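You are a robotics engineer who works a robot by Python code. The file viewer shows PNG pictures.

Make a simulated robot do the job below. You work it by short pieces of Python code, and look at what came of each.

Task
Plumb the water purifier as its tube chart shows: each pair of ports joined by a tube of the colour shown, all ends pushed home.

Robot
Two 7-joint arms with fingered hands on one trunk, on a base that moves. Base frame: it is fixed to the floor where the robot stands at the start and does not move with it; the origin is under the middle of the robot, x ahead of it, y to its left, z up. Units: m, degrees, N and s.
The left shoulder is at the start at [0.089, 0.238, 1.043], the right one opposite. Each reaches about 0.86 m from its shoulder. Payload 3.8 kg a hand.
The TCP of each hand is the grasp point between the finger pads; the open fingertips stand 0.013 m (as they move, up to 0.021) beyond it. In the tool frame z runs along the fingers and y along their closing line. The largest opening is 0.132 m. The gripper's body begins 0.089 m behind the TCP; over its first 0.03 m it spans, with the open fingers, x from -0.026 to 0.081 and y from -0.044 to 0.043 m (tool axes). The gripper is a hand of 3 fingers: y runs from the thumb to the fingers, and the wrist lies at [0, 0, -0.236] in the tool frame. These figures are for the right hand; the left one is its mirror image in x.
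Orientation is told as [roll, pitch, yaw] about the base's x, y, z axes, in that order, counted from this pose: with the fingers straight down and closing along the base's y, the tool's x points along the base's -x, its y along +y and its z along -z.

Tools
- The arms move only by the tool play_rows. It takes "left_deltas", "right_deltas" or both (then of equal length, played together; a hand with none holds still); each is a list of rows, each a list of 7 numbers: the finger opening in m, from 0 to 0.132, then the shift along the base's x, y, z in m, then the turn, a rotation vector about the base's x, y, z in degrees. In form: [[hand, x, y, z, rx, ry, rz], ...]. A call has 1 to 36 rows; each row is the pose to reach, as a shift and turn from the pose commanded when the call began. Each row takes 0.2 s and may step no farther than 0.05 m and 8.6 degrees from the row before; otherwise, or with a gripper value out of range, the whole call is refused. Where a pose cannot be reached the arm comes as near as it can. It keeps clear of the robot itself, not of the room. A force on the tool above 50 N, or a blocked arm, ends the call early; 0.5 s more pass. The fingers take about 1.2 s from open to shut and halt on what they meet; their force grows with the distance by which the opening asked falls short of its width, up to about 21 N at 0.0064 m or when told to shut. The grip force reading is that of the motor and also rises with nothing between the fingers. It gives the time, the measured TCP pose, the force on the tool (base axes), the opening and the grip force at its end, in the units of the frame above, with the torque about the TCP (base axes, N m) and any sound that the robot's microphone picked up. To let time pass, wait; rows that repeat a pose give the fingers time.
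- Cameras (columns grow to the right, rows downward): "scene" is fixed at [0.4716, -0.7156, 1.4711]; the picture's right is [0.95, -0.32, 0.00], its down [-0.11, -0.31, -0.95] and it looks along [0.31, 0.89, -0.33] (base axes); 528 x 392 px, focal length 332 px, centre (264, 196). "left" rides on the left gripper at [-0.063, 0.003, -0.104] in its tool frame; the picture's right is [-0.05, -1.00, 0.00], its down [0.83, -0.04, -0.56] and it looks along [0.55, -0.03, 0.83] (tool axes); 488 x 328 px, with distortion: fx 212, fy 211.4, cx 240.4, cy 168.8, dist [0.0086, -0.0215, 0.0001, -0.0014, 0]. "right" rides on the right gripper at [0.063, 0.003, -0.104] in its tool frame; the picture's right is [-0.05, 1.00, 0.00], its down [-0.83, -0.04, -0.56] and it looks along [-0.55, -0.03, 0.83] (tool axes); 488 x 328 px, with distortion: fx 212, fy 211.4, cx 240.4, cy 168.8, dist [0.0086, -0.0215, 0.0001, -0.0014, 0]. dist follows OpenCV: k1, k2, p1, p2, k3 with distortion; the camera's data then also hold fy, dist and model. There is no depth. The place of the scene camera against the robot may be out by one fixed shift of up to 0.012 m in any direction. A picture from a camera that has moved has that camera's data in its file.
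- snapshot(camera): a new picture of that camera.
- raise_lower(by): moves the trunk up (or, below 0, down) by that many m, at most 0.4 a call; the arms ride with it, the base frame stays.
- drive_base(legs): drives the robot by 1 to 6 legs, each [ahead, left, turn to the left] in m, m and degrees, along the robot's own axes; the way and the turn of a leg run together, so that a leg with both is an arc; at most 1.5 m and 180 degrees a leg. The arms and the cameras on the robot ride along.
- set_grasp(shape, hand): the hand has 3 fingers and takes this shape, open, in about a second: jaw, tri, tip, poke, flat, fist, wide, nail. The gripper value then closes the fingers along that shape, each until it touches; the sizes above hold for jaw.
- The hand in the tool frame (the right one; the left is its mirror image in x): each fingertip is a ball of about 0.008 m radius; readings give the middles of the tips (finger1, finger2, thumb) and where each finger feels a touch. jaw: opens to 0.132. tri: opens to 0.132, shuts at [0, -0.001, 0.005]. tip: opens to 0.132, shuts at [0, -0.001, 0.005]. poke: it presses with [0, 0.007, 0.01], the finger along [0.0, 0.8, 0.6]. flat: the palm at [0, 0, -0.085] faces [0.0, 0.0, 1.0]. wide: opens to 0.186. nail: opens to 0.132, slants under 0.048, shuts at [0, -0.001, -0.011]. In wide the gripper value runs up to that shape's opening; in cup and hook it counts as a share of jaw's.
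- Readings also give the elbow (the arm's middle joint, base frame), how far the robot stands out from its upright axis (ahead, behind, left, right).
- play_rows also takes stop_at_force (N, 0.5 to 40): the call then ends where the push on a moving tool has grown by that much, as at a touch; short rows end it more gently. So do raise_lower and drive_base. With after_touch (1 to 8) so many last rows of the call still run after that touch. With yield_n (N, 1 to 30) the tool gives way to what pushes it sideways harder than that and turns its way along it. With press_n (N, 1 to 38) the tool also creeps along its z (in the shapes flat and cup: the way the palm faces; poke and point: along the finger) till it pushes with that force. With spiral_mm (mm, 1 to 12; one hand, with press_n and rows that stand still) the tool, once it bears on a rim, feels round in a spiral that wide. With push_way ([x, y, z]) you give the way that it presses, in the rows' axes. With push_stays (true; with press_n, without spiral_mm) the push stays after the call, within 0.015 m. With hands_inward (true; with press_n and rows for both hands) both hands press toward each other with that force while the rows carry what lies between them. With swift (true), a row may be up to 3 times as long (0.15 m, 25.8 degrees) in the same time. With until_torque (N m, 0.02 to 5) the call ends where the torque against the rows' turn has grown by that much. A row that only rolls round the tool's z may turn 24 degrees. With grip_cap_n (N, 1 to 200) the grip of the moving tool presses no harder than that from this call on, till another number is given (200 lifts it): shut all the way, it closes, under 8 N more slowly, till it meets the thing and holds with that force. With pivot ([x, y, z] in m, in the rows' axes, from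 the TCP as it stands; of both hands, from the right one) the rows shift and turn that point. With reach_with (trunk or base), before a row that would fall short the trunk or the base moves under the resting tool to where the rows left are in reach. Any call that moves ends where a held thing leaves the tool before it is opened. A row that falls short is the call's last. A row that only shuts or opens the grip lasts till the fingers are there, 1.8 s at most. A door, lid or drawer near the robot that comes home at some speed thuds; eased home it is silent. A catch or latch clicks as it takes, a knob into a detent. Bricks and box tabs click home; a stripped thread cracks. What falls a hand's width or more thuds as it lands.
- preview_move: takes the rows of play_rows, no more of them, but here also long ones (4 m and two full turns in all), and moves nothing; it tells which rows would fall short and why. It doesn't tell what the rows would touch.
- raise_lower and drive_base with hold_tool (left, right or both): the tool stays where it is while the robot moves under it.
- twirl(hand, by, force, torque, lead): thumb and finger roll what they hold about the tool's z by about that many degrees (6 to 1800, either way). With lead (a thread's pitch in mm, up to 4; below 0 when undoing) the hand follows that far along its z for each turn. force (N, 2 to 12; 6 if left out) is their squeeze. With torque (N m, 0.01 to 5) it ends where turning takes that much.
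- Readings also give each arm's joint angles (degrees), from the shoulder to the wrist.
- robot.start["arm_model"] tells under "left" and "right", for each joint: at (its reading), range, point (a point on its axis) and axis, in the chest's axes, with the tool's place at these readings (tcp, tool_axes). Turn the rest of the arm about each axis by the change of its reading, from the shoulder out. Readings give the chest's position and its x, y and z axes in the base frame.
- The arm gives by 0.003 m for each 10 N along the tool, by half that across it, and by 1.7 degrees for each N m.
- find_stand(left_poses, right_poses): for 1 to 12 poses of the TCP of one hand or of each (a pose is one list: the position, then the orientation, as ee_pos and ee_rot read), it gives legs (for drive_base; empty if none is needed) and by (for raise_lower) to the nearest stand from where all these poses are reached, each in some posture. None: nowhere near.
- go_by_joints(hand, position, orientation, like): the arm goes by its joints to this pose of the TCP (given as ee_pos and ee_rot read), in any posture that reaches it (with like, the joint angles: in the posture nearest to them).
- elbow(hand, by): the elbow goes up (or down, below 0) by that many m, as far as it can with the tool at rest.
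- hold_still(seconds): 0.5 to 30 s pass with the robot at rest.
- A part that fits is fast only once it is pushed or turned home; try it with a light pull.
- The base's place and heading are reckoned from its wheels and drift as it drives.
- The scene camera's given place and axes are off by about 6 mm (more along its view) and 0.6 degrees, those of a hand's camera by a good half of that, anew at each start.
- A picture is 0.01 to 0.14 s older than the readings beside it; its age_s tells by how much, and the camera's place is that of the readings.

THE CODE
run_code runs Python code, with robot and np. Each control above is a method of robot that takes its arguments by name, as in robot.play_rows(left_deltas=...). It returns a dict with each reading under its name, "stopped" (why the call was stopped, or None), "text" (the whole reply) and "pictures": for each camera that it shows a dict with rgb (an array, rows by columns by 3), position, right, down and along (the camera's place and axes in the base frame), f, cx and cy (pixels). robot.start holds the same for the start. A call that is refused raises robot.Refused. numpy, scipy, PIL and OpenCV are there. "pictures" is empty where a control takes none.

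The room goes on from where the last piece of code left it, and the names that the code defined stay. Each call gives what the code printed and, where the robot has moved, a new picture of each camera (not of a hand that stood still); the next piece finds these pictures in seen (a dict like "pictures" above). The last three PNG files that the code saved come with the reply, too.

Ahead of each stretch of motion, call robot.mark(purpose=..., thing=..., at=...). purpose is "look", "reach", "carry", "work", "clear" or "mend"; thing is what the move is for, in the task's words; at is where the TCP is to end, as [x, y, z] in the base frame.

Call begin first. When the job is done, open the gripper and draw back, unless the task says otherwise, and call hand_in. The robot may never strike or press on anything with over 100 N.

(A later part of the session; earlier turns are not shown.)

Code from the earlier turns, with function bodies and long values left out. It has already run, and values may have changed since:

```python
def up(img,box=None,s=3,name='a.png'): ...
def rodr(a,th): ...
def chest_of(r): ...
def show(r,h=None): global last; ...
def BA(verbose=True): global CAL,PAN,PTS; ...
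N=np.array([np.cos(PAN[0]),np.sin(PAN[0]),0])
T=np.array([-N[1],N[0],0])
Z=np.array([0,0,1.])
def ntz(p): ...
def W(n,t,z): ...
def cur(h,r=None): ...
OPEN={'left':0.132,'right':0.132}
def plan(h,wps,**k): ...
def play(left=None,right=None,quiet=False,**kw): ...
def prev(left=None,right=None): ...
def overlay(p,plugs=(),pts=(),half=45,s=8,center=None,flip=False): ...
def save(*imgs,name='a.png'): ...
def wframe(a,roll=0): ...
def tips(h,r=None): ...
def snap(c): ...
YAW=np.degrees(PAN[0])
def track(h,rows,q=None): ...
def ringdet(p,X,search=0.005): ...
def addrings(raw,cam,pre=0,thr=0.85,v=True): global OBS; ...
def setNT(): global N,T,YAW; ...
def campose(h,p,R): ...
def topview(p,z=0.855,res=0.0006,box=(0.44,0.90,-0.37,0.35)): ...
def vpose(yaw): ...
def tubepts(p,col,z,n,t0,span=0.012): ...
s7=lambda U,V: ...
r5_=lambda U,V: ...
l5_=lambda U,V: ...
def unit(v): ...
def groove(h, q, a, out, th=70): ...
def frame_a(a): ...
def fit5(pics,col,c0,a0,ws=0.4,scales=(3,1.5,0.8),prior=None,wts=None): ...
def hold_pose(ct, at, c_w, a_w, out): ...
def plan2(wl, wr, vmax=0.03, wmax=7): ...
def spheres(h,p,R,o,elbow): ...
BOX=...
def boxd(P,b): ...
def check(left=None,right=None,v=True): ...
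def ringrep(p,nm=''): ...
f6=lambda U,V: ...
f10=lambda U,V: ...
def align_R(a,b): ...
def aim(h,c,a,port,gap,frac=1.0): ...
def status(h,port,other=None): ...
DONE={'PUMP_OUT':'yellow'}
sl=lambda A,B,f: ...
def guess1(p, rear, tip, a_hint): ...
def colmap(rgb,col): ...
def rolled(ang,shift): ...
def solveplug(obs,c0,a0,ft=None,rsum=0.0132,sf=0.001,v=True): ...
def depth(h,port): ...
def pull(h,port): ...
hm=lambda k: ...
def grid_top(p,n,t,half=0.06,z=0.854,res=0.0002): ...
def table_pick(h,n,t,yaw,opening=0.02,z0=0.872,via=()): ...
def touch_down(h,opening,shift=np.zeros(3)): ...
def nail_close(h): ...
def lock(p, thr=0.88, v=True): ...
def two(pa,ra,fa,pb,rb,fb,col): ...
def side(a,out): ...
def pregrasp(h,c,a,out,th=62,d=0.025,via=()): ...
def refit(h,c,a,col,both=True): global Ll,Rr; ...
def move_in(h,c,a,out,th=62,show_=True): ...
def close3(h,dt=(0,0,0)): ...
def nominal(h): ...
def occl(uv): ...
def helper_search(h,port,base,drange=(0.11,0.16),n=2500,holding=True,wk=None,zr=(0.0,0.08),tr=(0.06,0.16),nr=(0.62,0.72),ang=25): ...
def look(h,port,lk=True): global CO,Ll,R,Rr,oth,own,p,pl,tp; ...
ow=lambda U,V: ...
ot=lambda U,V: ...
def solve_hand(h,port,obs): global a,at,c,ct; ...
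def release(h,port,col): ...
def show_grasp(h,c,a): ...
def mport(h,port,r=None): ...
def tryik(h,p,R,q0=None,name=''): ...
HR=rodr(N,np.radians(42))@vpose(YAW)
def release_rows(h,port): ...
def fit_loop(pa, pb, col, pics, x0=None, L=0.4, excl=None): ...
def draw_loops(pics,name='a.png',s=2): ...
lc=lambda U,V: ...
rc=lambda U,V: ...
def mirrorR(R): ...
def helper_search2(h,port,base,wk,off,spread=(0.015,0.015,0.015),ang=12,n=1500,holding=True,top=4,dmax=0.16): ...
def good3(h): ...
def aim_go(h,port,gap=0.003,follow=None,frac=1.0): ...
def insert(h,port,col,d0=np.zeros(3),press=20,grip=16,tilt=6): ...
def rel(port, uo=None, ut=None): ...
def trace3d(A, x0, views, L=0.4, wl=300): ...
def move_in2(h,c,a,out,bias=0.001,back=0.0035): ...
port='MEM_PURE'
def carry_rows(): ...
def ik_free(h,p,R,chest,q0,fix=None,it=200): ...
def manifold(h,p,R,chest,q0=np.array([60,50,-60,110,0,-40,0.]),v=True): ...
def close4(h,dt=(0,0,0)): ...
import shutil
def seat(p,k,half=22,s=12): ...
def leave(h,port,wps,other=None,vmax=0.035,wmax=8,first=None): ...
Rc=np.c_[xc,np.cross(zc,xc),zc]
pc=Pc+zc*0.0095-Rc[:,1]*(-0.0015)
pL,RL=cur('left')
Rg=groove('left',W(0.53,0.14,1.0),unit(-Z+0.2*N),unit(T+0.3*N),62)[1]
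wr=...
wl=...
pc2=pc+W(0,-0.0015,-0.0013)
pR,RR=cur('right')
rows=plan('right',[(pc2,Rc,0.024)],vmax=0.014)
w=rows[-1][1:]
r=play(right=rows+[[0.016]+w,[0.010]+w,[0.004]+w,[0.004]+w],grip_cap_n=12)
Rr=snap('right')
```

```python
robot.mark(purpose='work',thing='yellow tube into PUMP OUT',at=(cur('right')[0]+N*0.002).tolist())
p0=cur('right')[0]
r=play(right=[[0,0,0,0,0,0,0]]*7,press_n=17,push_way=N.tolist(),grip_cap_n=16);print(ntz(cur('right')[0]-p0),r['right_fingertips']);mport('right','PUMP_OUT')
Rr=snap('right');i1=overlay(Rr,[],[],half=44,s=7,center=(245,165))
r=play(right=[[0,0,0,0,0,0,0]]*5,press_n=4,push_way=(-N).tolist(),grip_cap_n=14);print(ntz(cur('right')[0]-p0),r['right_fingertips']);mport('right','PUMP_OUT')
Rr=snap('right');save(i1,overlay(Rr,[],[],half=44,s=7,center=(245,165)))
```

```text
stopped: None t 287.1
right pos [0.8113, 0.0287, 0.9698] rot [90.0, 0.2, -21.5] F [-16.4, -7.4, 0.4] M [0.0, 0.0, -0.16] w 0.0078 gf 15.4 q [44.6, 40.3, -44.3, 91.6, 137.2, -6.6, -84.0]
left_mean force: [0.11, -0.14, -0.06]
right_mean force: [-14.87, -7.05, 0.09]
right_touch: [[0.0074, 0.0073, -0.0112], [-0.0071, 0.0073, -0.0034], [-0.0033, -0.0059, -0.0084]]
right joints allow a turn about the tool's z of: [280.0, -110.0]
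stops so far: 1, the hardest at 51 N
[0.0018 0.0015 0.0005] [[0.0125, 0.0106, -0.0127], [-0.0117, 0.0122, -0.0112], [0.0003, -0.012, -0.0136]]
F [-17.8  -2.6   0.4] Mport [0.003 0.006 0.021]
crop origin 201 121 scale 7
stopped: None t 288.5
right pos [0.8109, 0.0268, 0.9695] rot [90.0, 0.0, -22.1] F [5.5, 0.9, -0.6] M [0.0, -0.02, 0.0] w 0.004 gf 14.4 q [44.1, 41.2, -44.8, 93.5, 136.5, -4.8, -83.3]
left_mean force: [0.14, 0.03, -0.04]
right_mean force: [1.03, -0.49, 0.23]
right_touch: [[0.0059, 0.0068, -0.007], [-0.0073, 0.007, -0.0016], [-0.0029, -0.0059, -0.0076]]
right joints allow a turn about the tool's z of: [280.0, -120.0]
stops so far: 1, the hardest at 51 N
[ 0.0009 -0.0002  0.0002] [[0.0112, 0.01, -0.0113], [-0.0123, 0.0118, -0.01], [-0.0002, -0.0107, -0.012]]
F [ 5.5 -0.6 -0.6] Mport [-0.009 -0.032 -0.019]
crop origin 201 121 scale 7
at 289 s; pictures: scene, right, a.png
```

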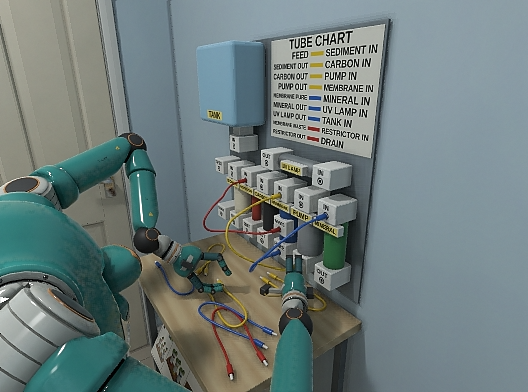

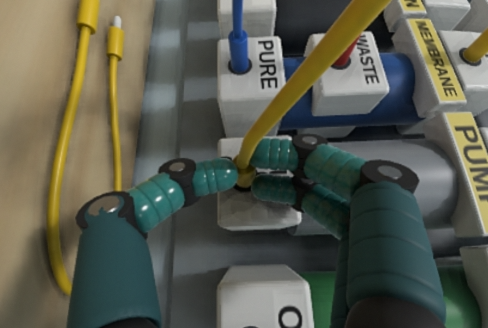

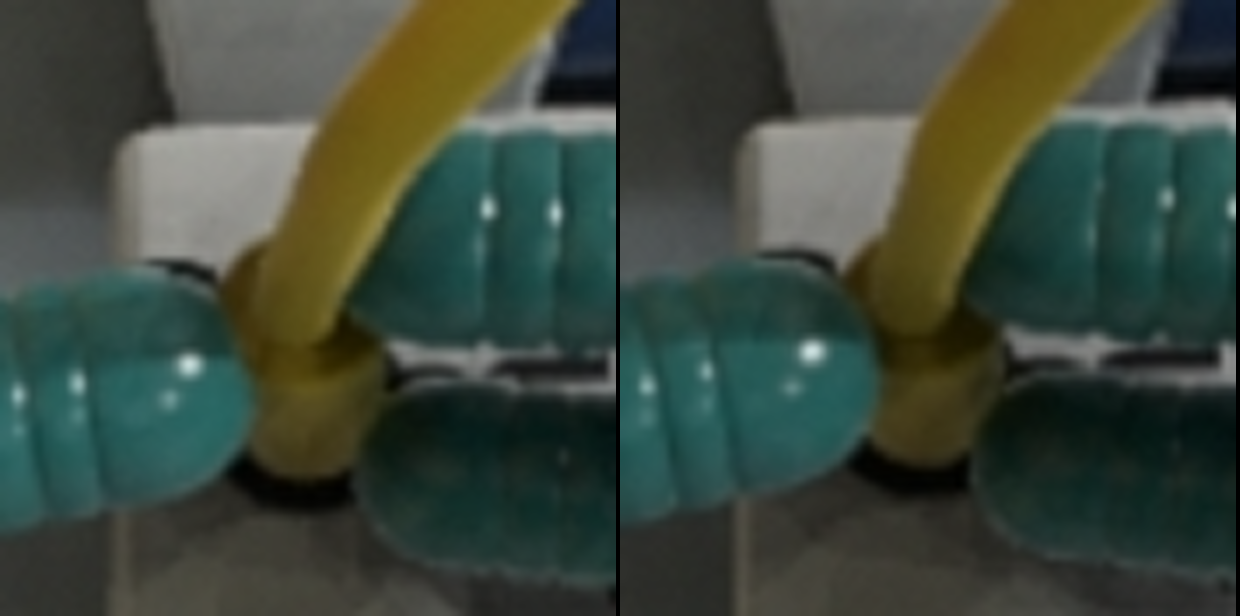

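```python
def rakeR(tilt,yaw): return rodr(Z,np.radians(yaw))@rodr(T,np.radians(-tilt))@vpose(YAW)
Rk=rakeR(42,12);print([ntz(Rk[:,k]).round(2) for k in range(3)])
pR,RR=cur('right');pk=W(0.833,-0.234,0.872)
wps=[(pR-RR[:,2]*0.03-N*0.003,RR,0.03),(W(0.755,-0.255,0.92),sl(RR,Rk,0.5),0.015),(W(0.785,-0.24,0.885),Rk,0.0),(pk,Rk,0.0)]
OPEN['right']=0.03;rows=[[0.018,0,0,0,0,0,0],[0.03,0,0,0,0,0,0]]+plan('right',wps,vmax=0.025,wmax=8);OPEN['right']=0
check(right=rows);r=prev(right=rows)
sp=spheres('right',W(0.833,-0.234,0.857),Rk,0,W(0.4,-0.5,1.1))
print(sorted([(round(boxd(ntz(c),BOX[b])-r_,3),n,b) for n,c,r_ in sp for b in BOX])[:9])
```

```text
[array([-0.73, -0.15, -0.67]), array([-0.21,  0.98, -0.  ]), array([ 0.65,  0.14, -0.74])]
right end q [ 117.   26. -147.   82.  164.    9.  -90.] ok False min|j6| 0.0 {'table': (0.01, 'kn', 17), 'low': (0.002, 'kn', 1), 'wall': (0.034, 'kn', 17)} {'table': (0.001, 'tip', 17), 'low': (-0.005, 'tip', 1)}
rows 18 hand-hand (0.14, 'tip', 'cam', 0) TCP dist max/end 0.262 0.262
18 rows: right hand would fall short: row 13, 14, 15, 16, 17, 18 (row 13: joint 3, 5 at its end (1 is at the shoulder); short by 0.004 m and 4.0 degrees; another posture of the arm reaches the last pose; with reach_with the robot looks for a place from which the rows are in reach)
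right fingertips at the last pose, as now bent (base frame): [[0.844, 0.004, 0.873], [0.859, 0.014, 0.888], [0.861, -0.011, 0.881]]
[(np.float64(-0.014), 'tip', 'table'), (np.float64(-0.005), 'kn', 'table'), (np.float64(-0.005), 'tip', 'table'), (np.float64(0.003), 'tip', 'table'), (np.float64(0.005), 'kn', 'table'), (np.float64(0.009), 'palm', 'low'), (np.float64(0.011), 'kn', 'table'), (np.float64(0.016), 'palm', 'low'), (np.float64(0.018), 'kn', 'table')]
at 289 s; pictures: scene
```

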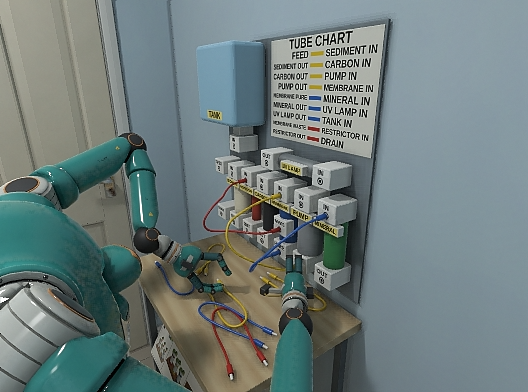

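```python
ch=chest_of(last)
print('rake');manifold('right',pk,Rk,ch);print('pick');manifold('right',W(0.71,-0.30,0.85),vpose(YAW+90),ch);print('hold');manifold('right',W(0.52,-0.31,1.2),HR,ch);
print([t[0].round().tolist() for t in track('right',rows)])
```

```text
rake
[ 113.   30. -130.   86. -135.   30. -160.] elbow [ 0.55 -0.43  1.26]
[ 103.   36. -115.   87. -134.   38. -174.] elbow [ 0.55 -0.47  1.23]
[  94.   39. -100.   87. -136.   46.  174.] elbow [ 0.54 -0.5   1.18]
[  84.   39.  -85.   87. -139.   53.  164.] elbow [ 0.54 -0.51  1.14]
[  74.   37.  -70.   87. -144.   60.  154.] elbow [ 0.52 -0.52  1.09]
[  64.   32.  -55.   86. -150.   66.  143.] elbow [ 0.5  -0.51  1.04]
[  56.   24.  -40.   86. -158.   72.  131.] elbow [ 0.48 -0.48  0.99]
[  50.   13.  -25.   86. -168.   76.  117.] elbow [ 0.45 -0.44  0.95]
[  46.    1.  -10.   85. -179.   78.  102.] elbow [ 0.43 -0.38  0.93]
[ 45. -12.   5.  85. 170.  77.  88.] elbow [ 0.41 -0.32  0.93]
pick
[ 115.   35. -130.   83.  -54.   45.   48.] elbow [ 0.54 -0.45  1.28]
[ 106.   40. -115.   83.  -69.   55.   54.] elbow [ 0.54 -0.49  1.25]
[  97.   43. -100.   83.  -81.   65.   57.] elbow [ 0.54 -0.51  1.21]
[ 88.  43. -85.  83. -91.  74.  58.] elbow [ 0.53 -0.53  1.17]
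[  78.   41.  -70.   83. -101.   84.   57.] elbow [ 0.53 -0.53  1.12]
[  70.   37.  -55.   83. -111.   94.   54.] elbow [ 0.51 -0.53  1.07]
[  62.   30.  -40.   83. -124.  104.   49.] elbow [ 0.5  -0.5   1.03]
[  56.   20.  -25.   82. -140.  114.   40.] elbow [ 0.48 -0.47  0.99]
[  52.    8.  -10.   82. -160.  120.   27.] elbow [ 0.46 -0.41  0.96]
[ 52.  -4.   5.  82. 177. 122.  12.] elbow [ 0.45 -0.36  0.95]
hold
[ 160.   92. -130.  124.  -24.   57.  127.] elbow [ 0.3  -0.67  1.38]
[ 147.   95. -115.  124.  -28.   59.  132.] elbow [ 0.31 -0.68  1.36]
[ 135.   96. -100.  124.  -31.   61.  136.] elbow [ 0.32 -0.69  1.34]
[122.  96. -85. 124. -33.  63. 139.] elbow [ 0.33 -0.69  1.33]
[109.  95. -70. 124. -36.  65. 143.] elbow [ 0.34 -0.7   1.31]
[ 97.  93. -55. 124. -38.  67. 146.] elbow [ 0.35 -0.7   1.29]
[ 85.  90. -40. 123. -42.  71. 151.] elbow [ 0.36 -0.7   1.27]
[ 74.  83. -25. 123. -47.  77. 157.] elbow [ 0.39 -0.7   1.24]
[ 67.  70. -10. 122. -55.  88. 166.] elbow [ 0.43 -0.67  1.18]
[ 66.  48.   5. 122. -65. 109. 178.] elbow [ 0.48 -0.6   1.11]
[[44.0, 41.0, -45.0, 93.0, 136.0, -5.0, -83.0], [44.0, 41.0, -45.0, 93.0, 136.0, -5.0, -83.0], [43.0, 43.0, -44.0, 96.0, 137.0, -5.0, -83.0], [43.0, 47.0, -46.0, 99.0, 137.0, -3.0, -83.0], [49.0, 53.0, -55.0, 101.0, 137.0, 0.0, -81.0], [58.0, 59.0, -67.0, 103.0, 138.0, 5.0, -80.0], [69.0, 62.0, -81.0, 105.0, 142.0, 10.0, -82.0], [80.0, 63.0, -94.0, 107.0, 148.0, 14.0, -86.0], [91.0, 62.0, -107.0, 108.0, 154.0, 17.0, -91.0], [100.0, 59.0, -117.0, 108.0, 161.0, 20.0, -95.0], [110.0, 51.0, -129.0, 108.0, 164.0, 24.0, -93.0], [120.0, 41.0, -141.0, 106.0, 164.0, 26.0, -85.0], [123.0, 34.0, -147.0, 104.0, 164.0, 25.0, -82.0], [122.0, 33.0, -147.0, 101.0, 164.0, 22.0, -87.0], [121.0, 32.0, -147.0, 97.0, 164.0, 19.0, -91.0], [120.0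, 30.0, -147.0, 92.0, 164.0, 15.0, -92.0], [118.0, 27.0, -147.0, 85.0, 164.0, 11.0, -91.0], [117.0, 26.0, -147.0, 82.0, 164.0, 9.0, -90.0]]
at 289 s; pictures: none, as the robot has not moved
```

```python
R1=sl(RR,rakeR(50,62),0.75)
wps=[(pR-RR[:,2]*0.03-N*0.003,RR,0.03),(W(0.76,-0.25,0.925),R1,0.018),(W(0.765,-0.24,0.895),rakeR(43,38),0.006),(W(0.79,-0.238,0.882),Rk,0.0),(pk,Rk,0.0)]
OPEN['right']=0.03;rows=[[0.018,0,0,0,0,0,0],[0.03,0,0,0,0,0,0]]+plan('right',wps,vmax=0.025,wmax=8.3);OPEN['right']=0
check(right=rows);r=prev(right=rows);print([t[0].round().tolist() for t in track('right',rows)][::3])
```

```text
right end q [ 74.  37. -70.  87.  36. -60. -26.] ok True min|j6| 5.0 {'table': (0.01, 'kn', 21), 'low': (0.002, 'kn', 1), 'wall': (0.034, 'kn', 21)} {'table': (0.001, 'tip', 21), 'low': (-0.005, 'tip', 1)}
rows 22 hand-hand (0.14, 'tip', 'cam', 0) TCP dist max/end 0.262 0.262
22 rows: every row is in reach
right fingertips at the last pose, as now bent (base frame): [[0.844, 0.004, 0.873], [0.859, 0.014, 0.888], [0.861, -0.011, 0.881]]
[[44.0, 41.0, -45.0, 93.0, 136.0, -5.0, -83.0], [41.0, 45.0, -43.0, 97.0, 136.0, -7.0, -85.0], [45.0, 49.0, -44.0, 94.0, 128.0, -19.0, -94.0], [51.0, 52.0, -48.0, 92.0, 120.0, -27.0, -103.0], [59.0, 56.0, -57.0, 93.0, 106.0, -30.0, -104.0], [73.0, 55.0, -73.0, 103.0, 55.0, -39.0, -52.0], [72.0, 44.0, -70.0, 101.0, 36.0, -61.0, -26.0], [74.0, 37.0, -70.0, 87.0, 36.0, -60.0, -26.0]]
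at 289 s; pictures: scene
```

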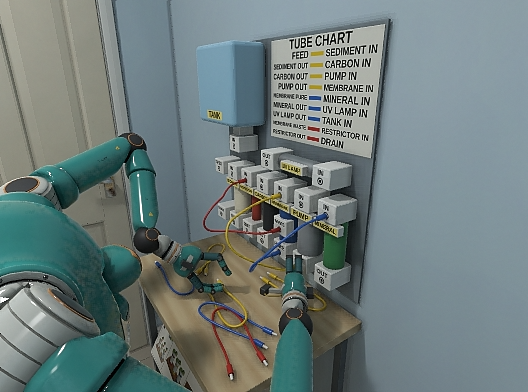

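```python
THING='yellow tube';Rk=rakeR(43,10);pk=W(0.83,-0.234,0.868)
wps=[(pR-RR[:,2]*0.03-N*0.003,RR,0.03),(W(0.76,-0.25,0.925),R1,0.018),(W(0.765,-0.24,0.892),rakeR(43,38),0.006),(W(0.79,-0.238,0.877),Rk,0.0),(pk,Rk,0.0)]
OPEN['right']=0.03;rows=[[0.018,0,0,0,0,0,0],[0.03,0,0,0,0,0,0]]+plan('right',wps,vmax=0.022,wmax=8.3);OPEN['right']=0
r=prev(right=rows)
if 'every row' in r['text']:
    robot.mark(purpose='reach',thing=THING,at=W(0.83,-0.234,0.859).tolist());r=play(right=rows,grip_cap_n=4)
    Rr=snap('right');save(grid_top(Rr,0.82,-0.235,half=0.06),name='a.png');print([ntz(t) for t in tips('right')])
```

```text
23 rows: every row is in reach
right fingertips at the last pose, as now bent (base frame): [[0.841, 0.004, 0.868], [0.856, 0.014, 0.884], [0.857, -0.012, 0.877]]
stopped: None t 295.0
right pos [0.8592, 0.0003, 0.8694] rot [-0.3, -42.8, 26.1] F [-0.1, 0.5, -1.0] M [0.0, 0.01, 0.01] w 0.0 gf 3.5 q [71.9, 36.3, -68.3, 88.2, 32.6, -63.1, -24.1]
right joints allow a turn about the tool's z of: [250.0, -220.0]
stops so far: 1, the hardest at 51 N
[array([ 0.8108, -0.2341,  0.8685]), array([ 0.8269, -0.23  ,  0.8854]), array([ 0.8191, -0.2431,  0.8792])]
at 295 s; pictures: scene, right, a.png
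```

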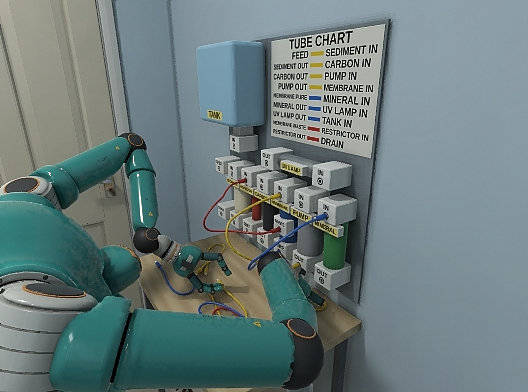

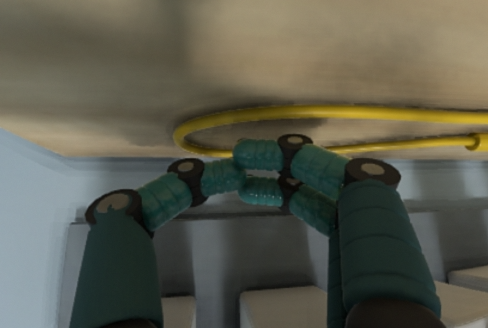

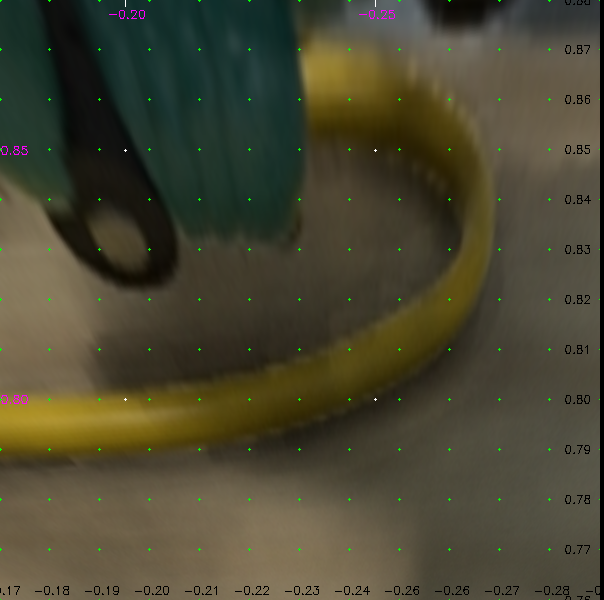

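```python
rows=[[0,*W(0.006*min(1,(i+1)/2),0,-s_),0,0,0] for i,s_ in enumerate([0.002,0.005,0.008,0.011,0.014])]
r=play(right=rows,stop_at_force=2);f1=tips('right')[0];print(ntz(f1))
pR,RR=cur('right');ft=RR.T@(f1-pR);Rk2=rakeR(28,18);z1=f1[2]+0.0008
wps=[(W(0.785,-0.24,z1)-RR@ft,RR,0),(W(0.695,-0.272,z1+0.0005)-Rk2@ft,Rk2,0)]
rows=plan('right',wps,vmax=0.016,wmax=5);r=prev(right=rows)
if 'every row' in r['text'] and f1[2]<0.865:
    robot.mark(purpose='work',thing=THING,at=wps[-1][0].tolist());r=play(right=rows)
    Rr=snap('right');Ll=snap('left');save(topview(Rr,0.854,0.0005,(0.6,0.88,-0.36,-0.05)),topview(Ll,0.854,0.0005,(0.6,0.88,-0.36,-0.05)))
```

```text
stopped: stopped in row 5 (right hand): the force on the tool changed by as much as was asked; the commanded pose now lies on the row's line, as far along as the tool got t 296.8
right pos [0.8644, 0.0041, 0.8573] rot [-0.2, -42.8, 26.1] F [0.2, 0.0, 1.4] M [0.01, 0.0, -0.01] w 0.0 gf 3.8 q [71.4, 35.1, -68.6, 85.5, 32.0, -61.3, -24.6]
right joints allow a turn about the tool's z of: [250.0, -220.0]
stops so far: 1, the hardest at 51 N
stopped in row 5 (right hand): the force on the tool changed by as much as was asked; the commanded pose now lies on the row's line, as far along as the tool got
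[ 0.8168 -0.2319  0.8564]
10 rows: every row is in reach
right fingertips at the last pose, as now bent (base frame): [[0.744, -0.073, 0.859], [0.761, -0.06, 0.871], [0.757, -0.075, 0.867]]
stopped: None t 299.0
right pos [0.7593, -0.0662, 0.8561] rot [-0.2, -28.3, 34.0] F [0.4, 0.7, 0.7] M [0.01, -0.01, -0.05] w 0.0 gf 3.8 q [68.5, 48.5, -68.0, 108.9, 47.7, -71.0, -29.9]
right joints allow a turn about the tool's z of: [270.0, -210.0]
stops so far: 1, the hardest at 51 N
at 299 s; pictures: scene, right, a.png
```

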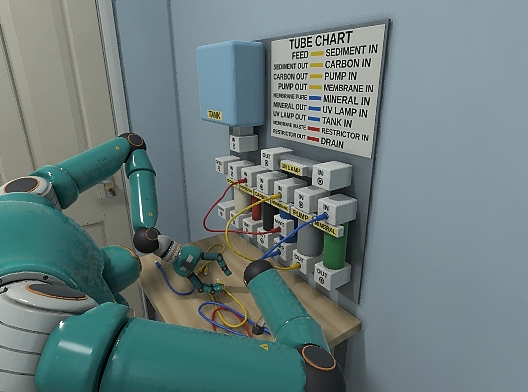

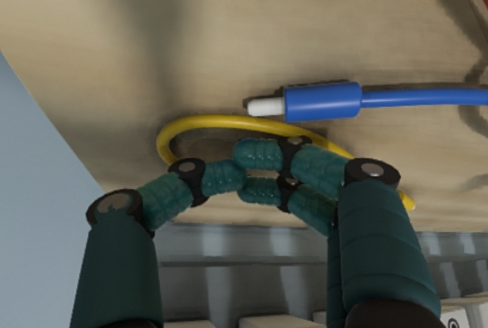

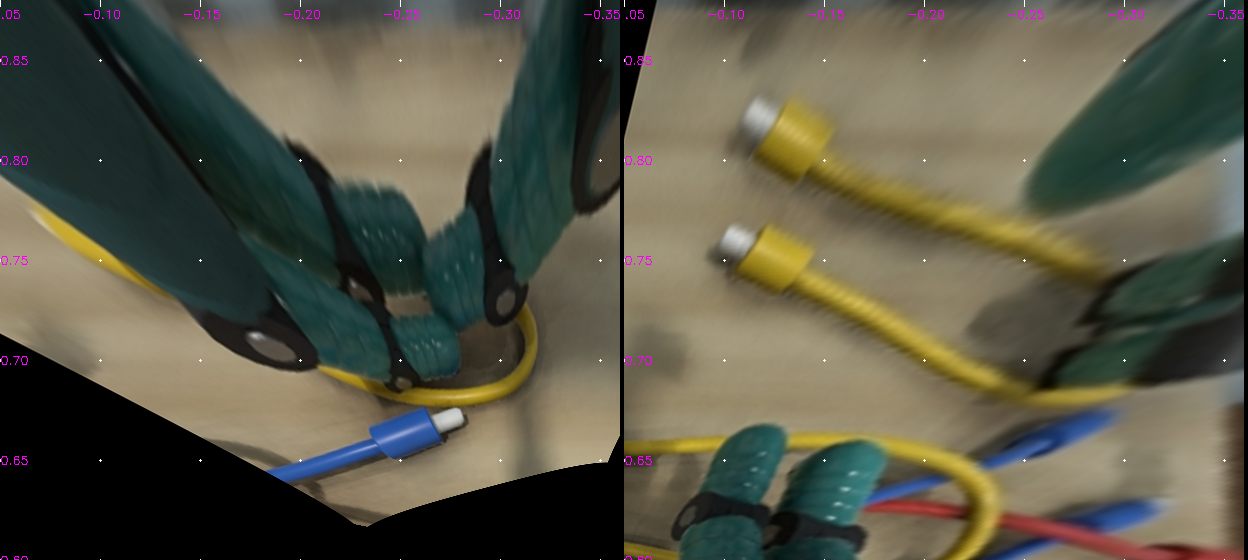

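```python
Rv=vpose(YAW-12);g=W(0.702,-0.3135,0.87);pR,RR=cur('right')
rows=plan('right',[(pR+W(0.003,-0.003,0.018),sl(RR,Rv,0.2),0.01),(g+W(0,0,0.012),Rv,0.02),(g,Rv,0.02)],vmax=0.015,wmax=8);check(right=rows);r=prev(right=rows)
if 'every row' in r['text']:
    robot.mark(purpose='reach',thing=THING,at=W(0.702,-0.3135,0.847).tolist());r=play(right=rows)
    Rr=snap('right');print([ntz(t) for t in tips('right')]);save(grid_top(Rr,0.71,-0.30,half=0.05,res=0.00016))
```

```text
right end q [ 75.  43. -62.  87.  76. -90. -21.] ok True min|j6| 73.0 {'table': (0.006, 'kn', 0)} {'table': (-0.006, 'tip', 0)}
rows 8 hand-hand (0.147, 'tip', 'kn', 0) TCP dist max/end 0.258 0.258
8 rows: every row is in reach
right fingertips at the last pose, as now bent (base frame): [[0.748, -0.108, 0.88], [0.772, -0.105, 0.88], [0.761, -0.116, 0.882]]
stopped: None t 301.2
right pos [0.7591, -0.1103, 0.8685] rot [0.0, -0.1, 3.6] F [0.3, -0.5, 0.1] M [-0.01, -0.02, 0.0] w 0.0184 gf 0.0 q [74.1, 43.3, -61.6, 87.9, 76.0, -90.8, -20.5]
right joints allow a turn about the tool's z of: [200.0, -150.0]
stops so far: 1, the hardest at 51 N
[array([ 0.6922, -0.2939,  0.8795]), array([ 0.715 , -0.2986,  0.88  ]), array([ 0.696 , -0.3326,  0.8811])]
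at 301 s; pictures: scene, right, a.png
```

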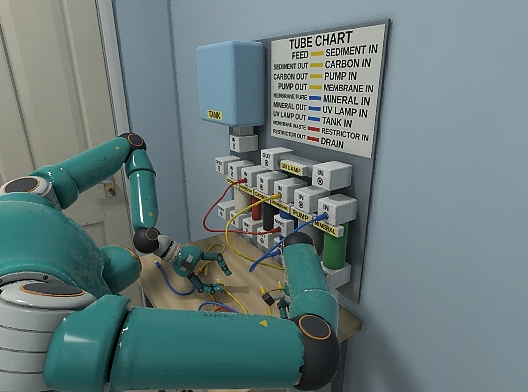

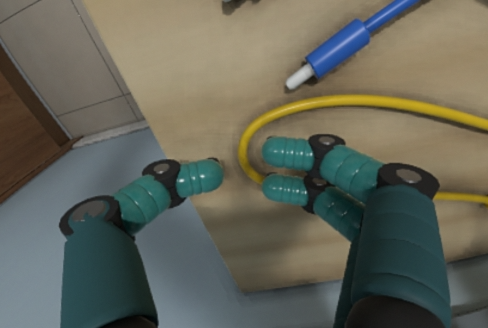

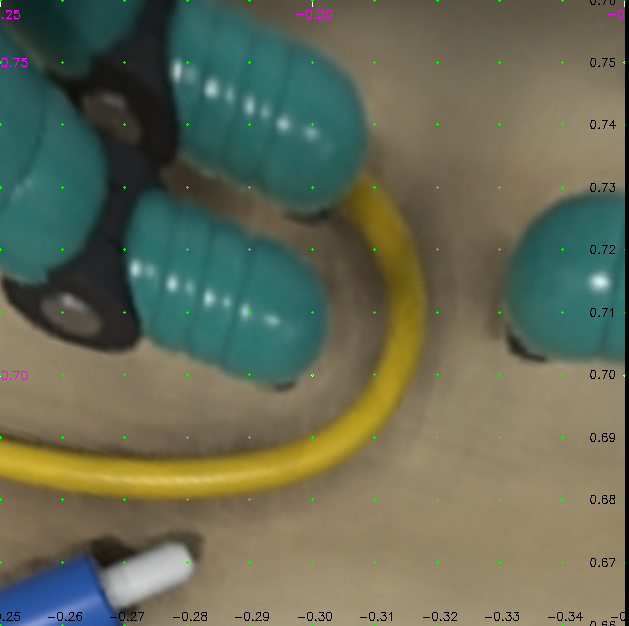

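```python
r=touch_down('right',0.0184,W(0.0055,-0.001,0));nail_close('right')
```

```text
stopped: stopped in row 6 (right hand): the force on the tool changed by as much as was asked; the commanded pose now lies on the row's line, as far along as the tool got t 303.2
right pos [0.7655, -0.1101, 0.8472] rot [-0.1, -0.2, 3.6] F [0.2, 0.5, 1.3] M [0.0, -0.01, 0.0] w 0.0186 gf 0.1 q [73.4, 42.2, -63.8, 85.1, 75.1, -87.8, -21.9]
right_touch: [[0.0118, 0.0165, -0.0035], -, -]
right joints allow a turn about the tool's z of: [210.0, -150.0]
stops so far: 1, the hardest at 51 N
stopped in row 6 (right hand): the force on the tool changed by as much as was asked; the commanded pose now lies on the row's line, as far along as the tool got
[array([ 0.6982, -0.2957,  0.8583]), array([ 0.7213, -0.3011,  0.8578]), array([ 0.703 , -0.3326,  0.8599])]
stopped: None t 304.8
right pos [0.7671, -0.1086, 0.8483] rot [-0.1, -0.2, 3.6] F [0.6, 0.8, 3.1] M [0.0, 0.02, 0.03] w 0.0007 gf 6.0 q [73.5, 42.1, -63.7, 85.1, 75.1, -87.8, -21.9]
left_mean force: [0.21, -0.09, 0.53]
right_mean force: [0.23, 1.22, 4.15]
right_touch: [[0.0124, 0.0048, -0.0019], [-0.0108, 0.0068, -0.0017], -]
right joints allow a turn about the tool's z of: [210.0, -150.0]
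stops so far: 1, the hardest at 51 N
[[0.0123, 0.0049, -0.0107], [-0.0129, 0.0067, -0.0101], [0.0001, -0.0144, -0.0123]]
at 305 s; pictures: scene, right
```

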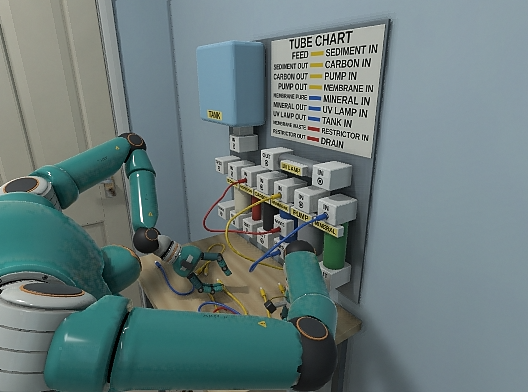

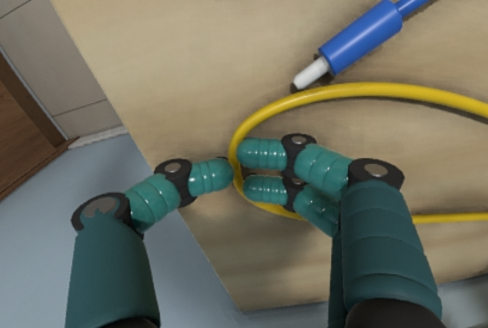

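```python
pR,RR=cur('right');pL,RL=cur('left');Rg=groove('left',W(0.53,0.14,1.0),unit(-Z+0.1*N),unit(T+0.3*N),62)[1]
wr=[(pR+W(0,-0.003,0.04),RR,0),(W(0.70,-0.35,0.99),sl(RR,HR,0.45),0),(W(0.655,-0.365,1.12),sl(RR,HR,0.85),0),(W(0.53,-0.345,1.2),HR,0)]
wl=[(pL,RL,0.03),(W(0.595,-0.09,0.92),sl(RL,Rg,0.45),0.03),(W(0.55,-0.13,0.955),sl(RL,Rg,0.85),0.03),(W(0.53,-0.19,1.0),Rg,0.03)]
L_,R_=plan2(wl,wr,vmax=0.02,wmax=7)
k=[i for i,r_ in enumerate(R_) if r_[3]>0.02][0];R_=[[0,0,0,0.006,0,0,0],[0,0,0,0.014,0,0,0]]+R_[k:];L_=[[0.03,0,0,0,0,0,0]]*2+L_[k:]
check(L_,R_);r=prev(L_,R_);print([t[0].round().tolist() for t in track('left',L_)][::3])
```

```text
left end q [ 155.   29. -147.  123.   42.   22.  -34.] ok True min|j6| 1.0 {'table': (0.031, 'kn', 0)} {}
right end q [ 66.  84. -17. 119. 133. -83. -28.] ok True min|j6| 83.0 {'table': (0.004, 'kn', 0)} {'table': (-0.009, 'tip', 0)}
rows 24 hand-hand (0.174, 'body', 'tip', 23) TCP dist max/end 0.301 0.253
24 rows: every row is in reach
left fingertips at the last pose, as now bent (base frame): [[0.54, -0.029, 0.988], [0.539, -0.051, 0.999], [0.586, -0.04, 0.999]]
right fingertips at the last pose, as now bent (base frame): [[0.592, -0.195, 1.21], [0.615, -0.187, 1.209], [0.608, -0.205, 1.198]]
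[[106.0, 59.0, -127.0, 139.0, -3.0, -60.0, -47.0], [107.0, 59.0, -127.0, 139.0, -0.0, -57.0, -47.0], [115.0, 60.0, -129.0, 138.0, 12.0, -42.0, -50.0], [125.0, 57.0, -134.0, 136.0, 26.0, -26.0, -53.0], [135.0, 51.0, -140.0, 133.0, 37.0, -12.0, -54.0], [144.0, 42.0, -146.0, 130.0, 44.0, 3.0, -52.0], [149.0, 36.0, -147.0, 127.0, 41.0, 11.0, -42.0], [153.0, 32.0, -147.0, 125.0, 41.0, 18.0, -36.0]]
at 305 s; pictures: scene
```

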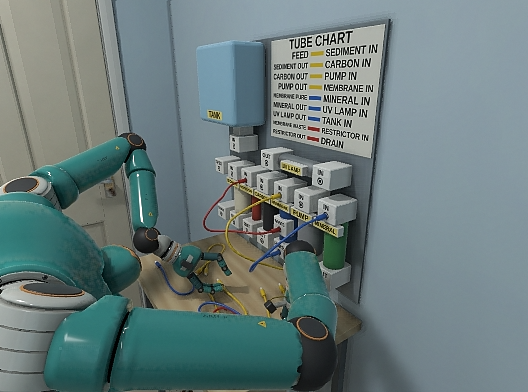

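```python
print(ntz(np.array(last['left_elbow'])))
robot.mark(purpose='reach',thing='end of the yellow tube',at=wl[-1][0].tolist())
r=robot.elbow(hand='left',by=-0.17);show(r,'left');print(ntz(np.array(r['left_elbow'])))
L_,R_=plan2(wl,wr,vmax=0.02,wmax=7)
k=[i for i,r_ in enumerate(R_) if r_[3]>0.02][0];R_=[[0,0,0,0.006,0,0,0],[0,0,0,0.014,0,0,0]]+R_[k:];L_=[[0.03,0,0,0,0,0,0]]*2+L_[k:]
check(L_,R_);r=prev(L_,R_)
if 'every row' in r['text']:
    robot.mark(purpose='carry',thing=THING,at=wr[-1][0].tolist());r=play(left=L_,right=R_);print(r['right_fingertips'])
```

```text
[0.4982 0.2294 1.26  ]
stopped: None t 307.0
left pos [0.6274, 0.1054, 0.9186] rot [-52.9, 9.5, 86.2] F [0.3, 0.1, -1.2] M [-0.02, -0.03, 0.03] w 0.0309 gf 0.0 q [55.4, 64.4, -68.6, 139.7, 12.3, -63.4, -94.0]
[0.4158 0.31   1.0915]
left end q [  87.   51.  -65.  124.   94.  -67. -107.] ok True min|j6| 58.0 {'table': (0.031, 'kn', 2)} {}
right end q [ 66.  84. -17. 119. 134. -83. -28.] ok True min|j6| 83.0 {'table': (0.003, 'kn', 0)} {'table': (-0.01, 'tip', 0)}
rows 24 hand-hand (0.174, 'body', 'tip', 23) TCP dist max/end 0.301 0.253
24 rows: every row is in reach
left fingertips at the last pose, as now bent (base frame): [[0.54, -0.029, 0.988], [0.538, -0.051, 0.998], [0.586, -0.04, 0.999]]
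right fingertips at the last pose, as now bent (base frame): [[0.593, -0.194, 1.21], [0.616, -0.187, 1.211], [0.609, -0.205, 1.199]]
stopped: None t 312.2
left pos [0.5621, -0.038, 0.9988] rot [-6.1, 26.3, 86.8] F [-0.5, 0.2, 1.1] M [-0.01, -0.01, 0.03] w 0.0309 gf 0.1 q [86.6, 51.2, -64.5, 124.4, 94.1, -67.2, -107.0]
right pos [0.6025, -0.1882, 1.1993] rot [41.7, 0.4, 16.2] F [-0.1, -0.1, -0.2] M [0.0, 0.01, 0.03] w 0.0 gf 5.6 q [65.9, 83.4, -16.6, 118.6, 133.6, -83.2, -27.7]
left joints allow a turn about the tool's z of: [60.0, -280.0]
right joints allow a turn about the tool's z of: [210.0, -160.0]
stops so far: 1, the hardest at 51 N
[[0.0113, 0.0049, -0.0096], [-0.0124, 0.0047, -0.01], [-0.0005, -0.0126, -0.0114]]
at 312 s; pictures: scene, right, left
```

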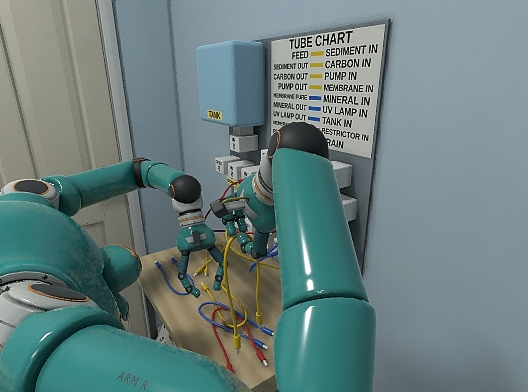

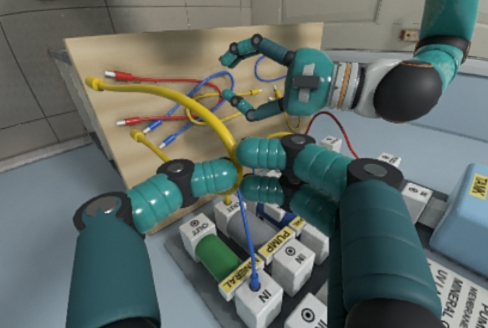

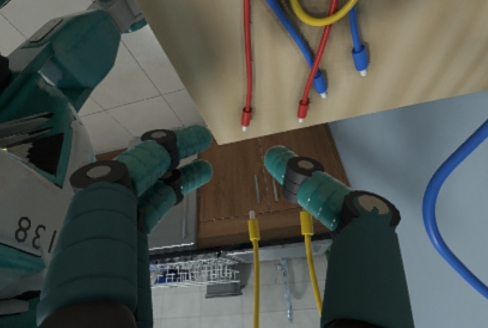

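```python
Rr=snap('right');Ll=snap('left');save(up(Ll['rgb'],(230,180,330,280),7),up(Rr['rgb'],(70,60,170,160),7))
```

```text
at 313 s; pictures: a.png
```

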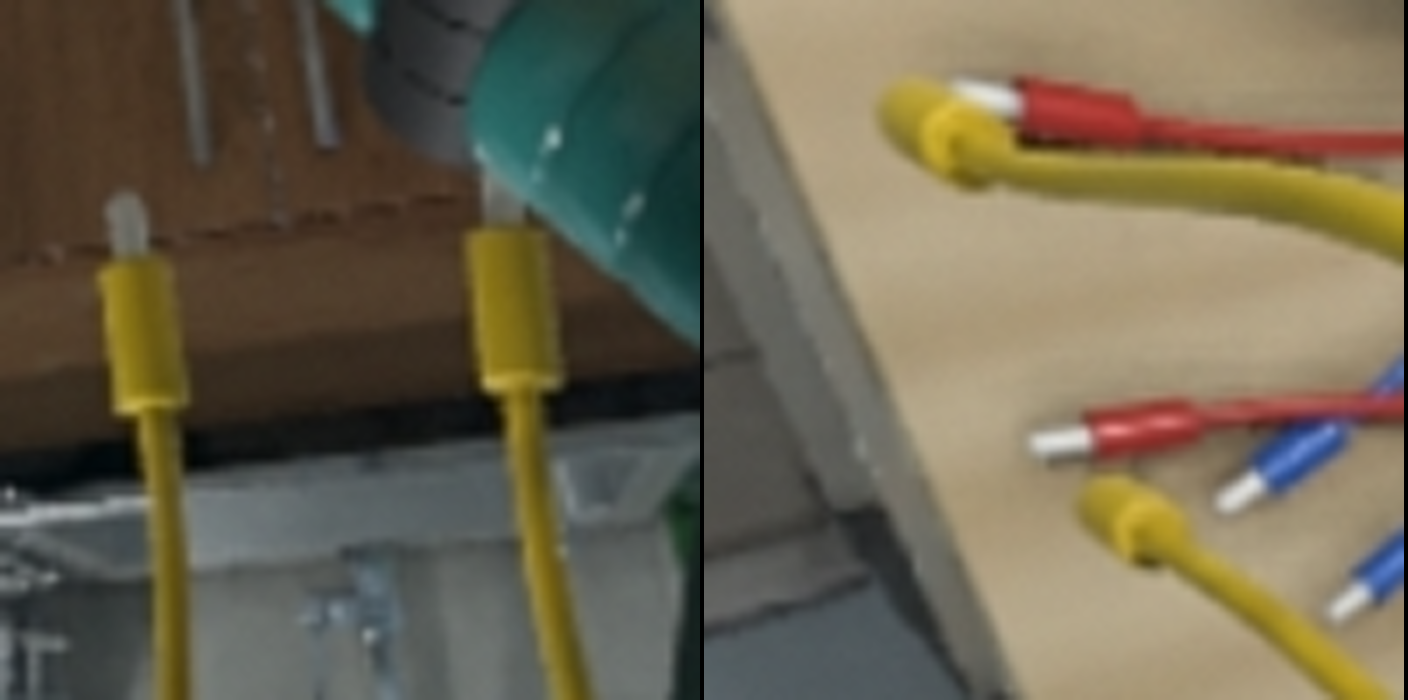

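```python
lc=lambda U,V:(230+U/7,180+V/7);rc=lambda U,V:(70+(U-704)/7,60+V/7)
cA,aA=two(Ll,lc(521,382),lc(506,235),Rr,rc(1150,530),rc(1110,505),'yellow')
cB,aB=two(Ll,lc(151,406),lc(135,263),Rr,rc(965,142),rc(917,115),'yellow')
print(np.linalg.norm(cA-cur('right')[0]),np.linalg.norm(cB-cur('right')[0]))
outA=unit(T+0.35*N);pg,Rg=groove('left',cA-aA*0.003,aA,outA,th=62)
rows=plan('left',[(pg+side(aA,outA)*0.025,Rg,0.03)],vmax=0.03);r=prev(left=rows)
if 'every row' in r['text']:
    r=pregrasp('left',cA,aA,outA);cA,aA=refit('left',cA,aA,'yellow')
```

```text
tri err [0.0001, 0.0001] [0.0, 0.0] len 0.0253 c [ 0.5699 -0.3553  0.9962] a [ 0.171   0.041  -0.9844] 0.238
tri err [0.0004, 0.0004] [0.0, 0.0] len 0.0267 c [ 0.5029 -0.3612  0.99  ] a [-0.0514  0.0382 -0.9979] 0.262
0.20756524646553906 0.2113625957677025
6 rows: every row is in reach
left fingertips at the last pose, as now bent (base frame): [[0.625, -0.149, 0.994], [0.622, -0.171, 1.003], [0.67, -0.163, 1.007]]
left end q [  98.   26.  -69.   97.   91.  -70. -109.] ok True min|j6| 68.0 {} {}
rows 6 hand-hand (0.043, 'body', 'tip', 5) TCP dist max/end 0.244 0.2
stopped: None t 314.8
left pos [0.6454, -0.1597, 1.0075] rot [-9.2, 22.5, 83.1] F [0.8, -0.6, 0.7] M [-0.02, 0.02, -0.03] w 0.0309 gf 0.0 q [97.8, 25.8, -68.9, 97.4, 90.7, -69.9, -109.4]
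left joints allow a turn about the tool's z of: [60.0, -280.0]
stops so far: 1, the hardest at 51 N
moved [-0.0032 -0.0023  0.005 ] a [ 0.1252  0.0621 -0.9902] 0.212
crop origin 198 142 scale 7
crop origin 105 109 scale 10
at 315 s; pictures: scene, left, a.png
```

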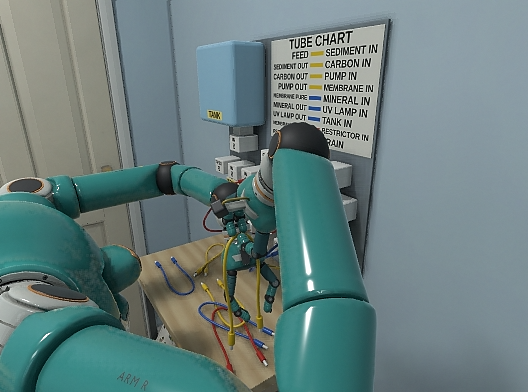

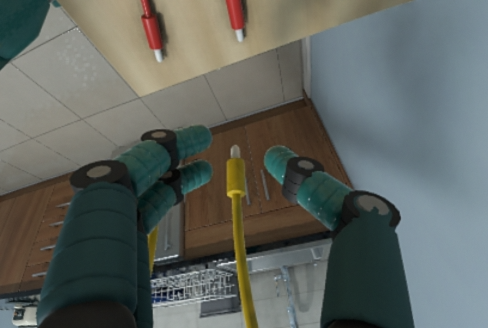

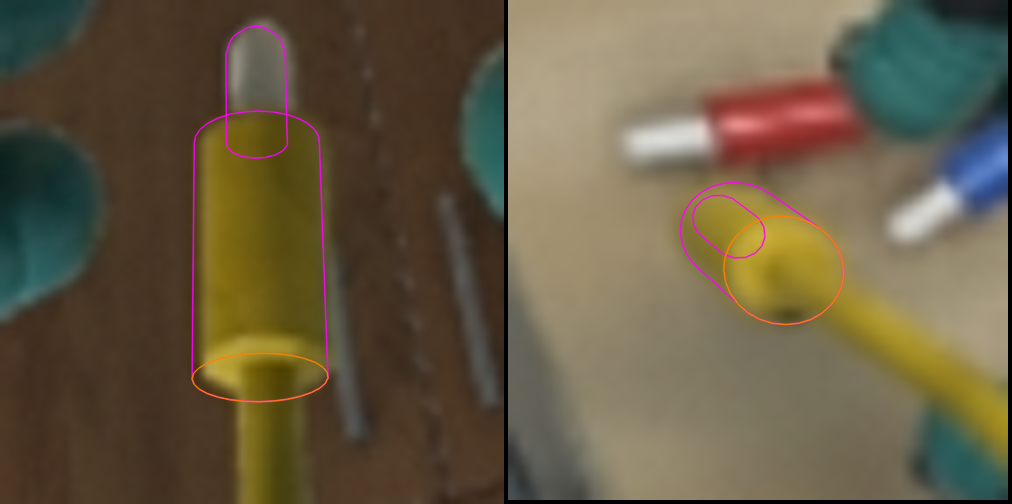

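```python
move_in2('left',cA+aA*0.001,aA,outA,bias=0.0)
port='PUMP_IN';ct,at=np.array([-0.0005,0.003,0.008]),unit([-0.28,0.02,0.96])
pe,Re=hold_pose(ct,at,PTS[port]-N*(0.027+0.014),N,('left',unit(T+0.7*Z)))
wk=spheres('left',pe,Re,0,pe+Re@[0,0,-0.236])
hs=helper_search2('right',port,rodr(T,np.radians(-45))@HR,wk,(-0.135,-0.115,0.05),dmax=0.18)
```

```text
stopped: None t 316.0
left pos [0.6437, -0.1875, 1.0069] rot [-6.3, 21.9, 83.6] F [0.4, -0.2, 0.0] M [0.02, -0.02, -0.01] w 0.0217 gf 0.1 q [99.5, 20.4, -68.8, 91.7, 92.8, -71.6, -109.8]
left joints allow a turn about the tool's z of: [60.0, -280.0]
stops so far: 1, the hardest at 51 N
plug in tool [-0.0008  0.0011  0.0064] [-0.4411 -0.0219  0.8972] axis at tips [0.0002 0.0012] s -0.0022 0.215
crop origin 200 105 scale 6
crop origin 103 107 scale 10
helper [ 0.681 -0.327  1.214] z [ 0.59  0.62 -0.52] x [-0.72  0.11 -0.68] clear 26 view 44 [[273.0, 87.0], [265.0, 98.0], [257.0, 109.0]] [ 64.  78. -20. 122.  92. -60. -37.]
helper [ 0.682 -0.33   1.213] z [ 0.58  0.67 -0.47] x [-0.72  0.15 -0.67] clear 31 view 45 [[267.0, 81.0], [259.0, 93.0], [252.0, 104.0]] [ 60.  78. -17. 121.  94. -56. -39.]
helper [ 0.683 -0.331  1.198] z [ 0.63  0.63 -0.46] x [-0.68  0.17 -0.71] clear 29 view 43 [[282.0, 85.0], [273.0, 95.0], [264.0, 106.0]] [ 58.  80. -19. 126.  86. -52. -34.]
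helper [ 0.671 -0.328  1.207] z [ 0.62  0.63 -0.47] x [-0.66  0.1  -0.75] clear 27 view 42 [[271.0, 90.0], [263.0, 99.0], [254.0, 108.0]] [ 59.  80. -17. 127.  88. -55. -37.]
at 316 s; pictures: scene, left, a.png
```

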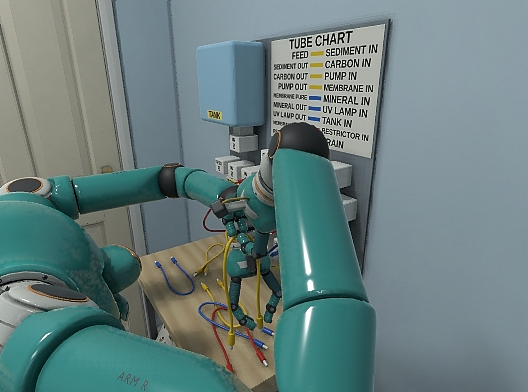

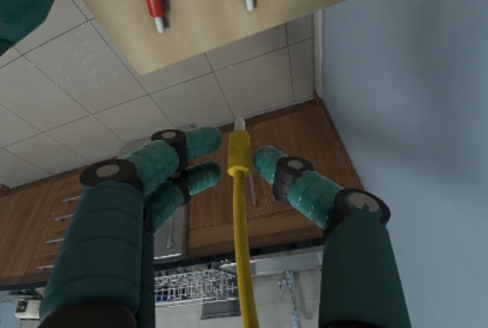

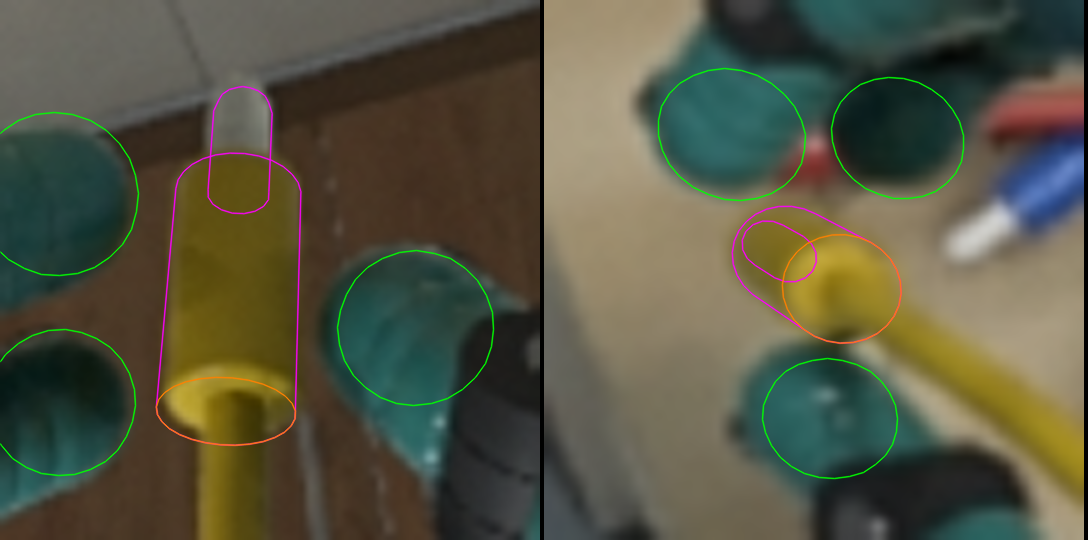

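```python
def good3(h):
    f=np.array(last[h+'_fingertips']);t=[l for l in last['text'].split('\n') if l.startswith(h+'_touch')]
    ok=bool(t) and t[0].count('[')==4 and abs(f[0][1]-f[1][1])<0.0042;print('grasp ok',ok);return ok
hsr=hs[3]
def carry1():
    pL,RL=cur('left');pR,RR=cur('right')
    wl=[(pL+W(0.0,0.03,0.045),sl(RL,Re,0.22),0),(W(0.635,-0.24,1.14),sl(RL,Re,0.7),0),(pe-N*0.05+Z*0.01,Re,0),(pe,Re,0)]
    wr=[(pR+W(0.0,-0.015,0.02),sl(RR,hsr[1],0.2),0),(W(0.575,-0.36,1.24),sl(RR,hsr[1],0.6),0),(hsr[0]+W(-0.04,-0.005,0.01),hsr[1],0),(hsr[0],hsr[1],0)]
    L_,R_=plan2(wl,wr,vmax=0.03,wmax=7.5);return [[0]+r_[1:] for r_ in L_],R_
L_,R_=carry1();check(L_,R_);r=prev(L_,R_)
if 'every row' in r['text']:
    close4('left',(-0.0004,-0.001,-0.0012));shutil.copy('a.png','b.png')
    if good3('left'):
        L_,R_=carry1();robot.mark(purpose='carry',thing='yellow tube to PUMP IN',at=pe.tolist())
        r=play(left=L_,right=R_);print(r['left_fingertips']);look('left',port)
```

```text
left end q [ 115.   43.  -98.  120.   15.  -79. -100.] ok True min|j6| 72.0 {} {}
right end q [ 59.  81. -18. 127.  88. -54. -37.] ok True min|j6| 54.0 {} {}
rows 15 hand-hand (0.015, 'body', 'tip', 0) TCP dist max/end 0.191 0.161
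15 rows: every row is in reach
left fingertips at the last pose, as now bent (base frame): [[0.784, 0.032, 1.144], [0.783, 0.012, 1.131], [0.786, 0.002, 1.167]]
right fingertips at the last pose, as now bent (base frame): [[0.721, -0.138, 1.205], [0.737, -0.136, 1.223], [0.738, -0.149, 1.206]]
stopped: None t 317.9
left pos [0.6443, -0.1878, 1.0086] rot [-6.4, 21.9, 83.6] F [0.3, -0.1, 0.1] M [0.01, 0.01, -0.01] w 0.0078 gf 10.4 q [99.6, 20.5, -68.6, 91.4, 93.0, -71.8, -110.1]
left_mean force: [-0.07, 0.19, -0.19]
left_touch: [[-0.0058, 0.0066, 0.0088], [0.0065, 0.0075, 0.0019], [-0.0002, -0.0032, 0.0023]]
right_mean force: [-0.14, 0.2, -0.51]
left joints allow a turn about the tool's z of: [60.0, -280.0]
stops so far: 1, the hardest at 51 N
[[-0.0124, 0.0096, 0.0042], [0.0124, 0.0095, 0.0042], [0.0002, -0.0093, 0.0033]]
crop origin 201 111 scale 7
grasp ok True
stopped: None t 321.3
left pos [0.7798, 0.0128, 1.1538] rot [-80.0, -33.3, 86.1] F [0.0, -0.1, -0.9] M [-0.03, 0.02, -0.01] w 0.0066 gf 9.9 q [114.3, 42.9, -97.2, 120.5, 15.0, -79.4, -100.4]
right pos [0.7352, -0.1324, 1.2061] rot [45.9, -48.3, 7.2] F [-0.2, -0.4, -0.9] M [-0.03, 0.0, -0.02] w 0.0 gf 6.3 q [58.4, 79.7, -17.3, 126.6, 87.6, -54.4, -37.5]
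left_touch: [[-0.0056, 0.0062, 0.0083], [0.0058, 0.0056, 0.0028], [0.0003, -0.0034, 0.0032]]
left joints allow a turn about the tool's z of: [130.0, -280.0]
right joints allow a turn about the tool's z of: [210.0, -130.0]
stops so far: 1, the hardest at 51 N
[[-0.0117, 0.0079, 0.0043], [0.0119, 0.0088, 0.0035], [0.0002, -0.0093, 0.0033]]
ring seen off by [1.  0.9]
lock 3 [ 0.   0.5  0.6 -1.  -0.2  0.3]
pred tip [-0.0146 -0.0001 -0.0001] [ 1.     -0.0018 -0.0021] F [-0.  -0.1 -0.9]
crop origin 205 110 scale 8
crop origin 230 67 scale 10
at 322 s; pictures: scene, right, left, b.png, a.png
```

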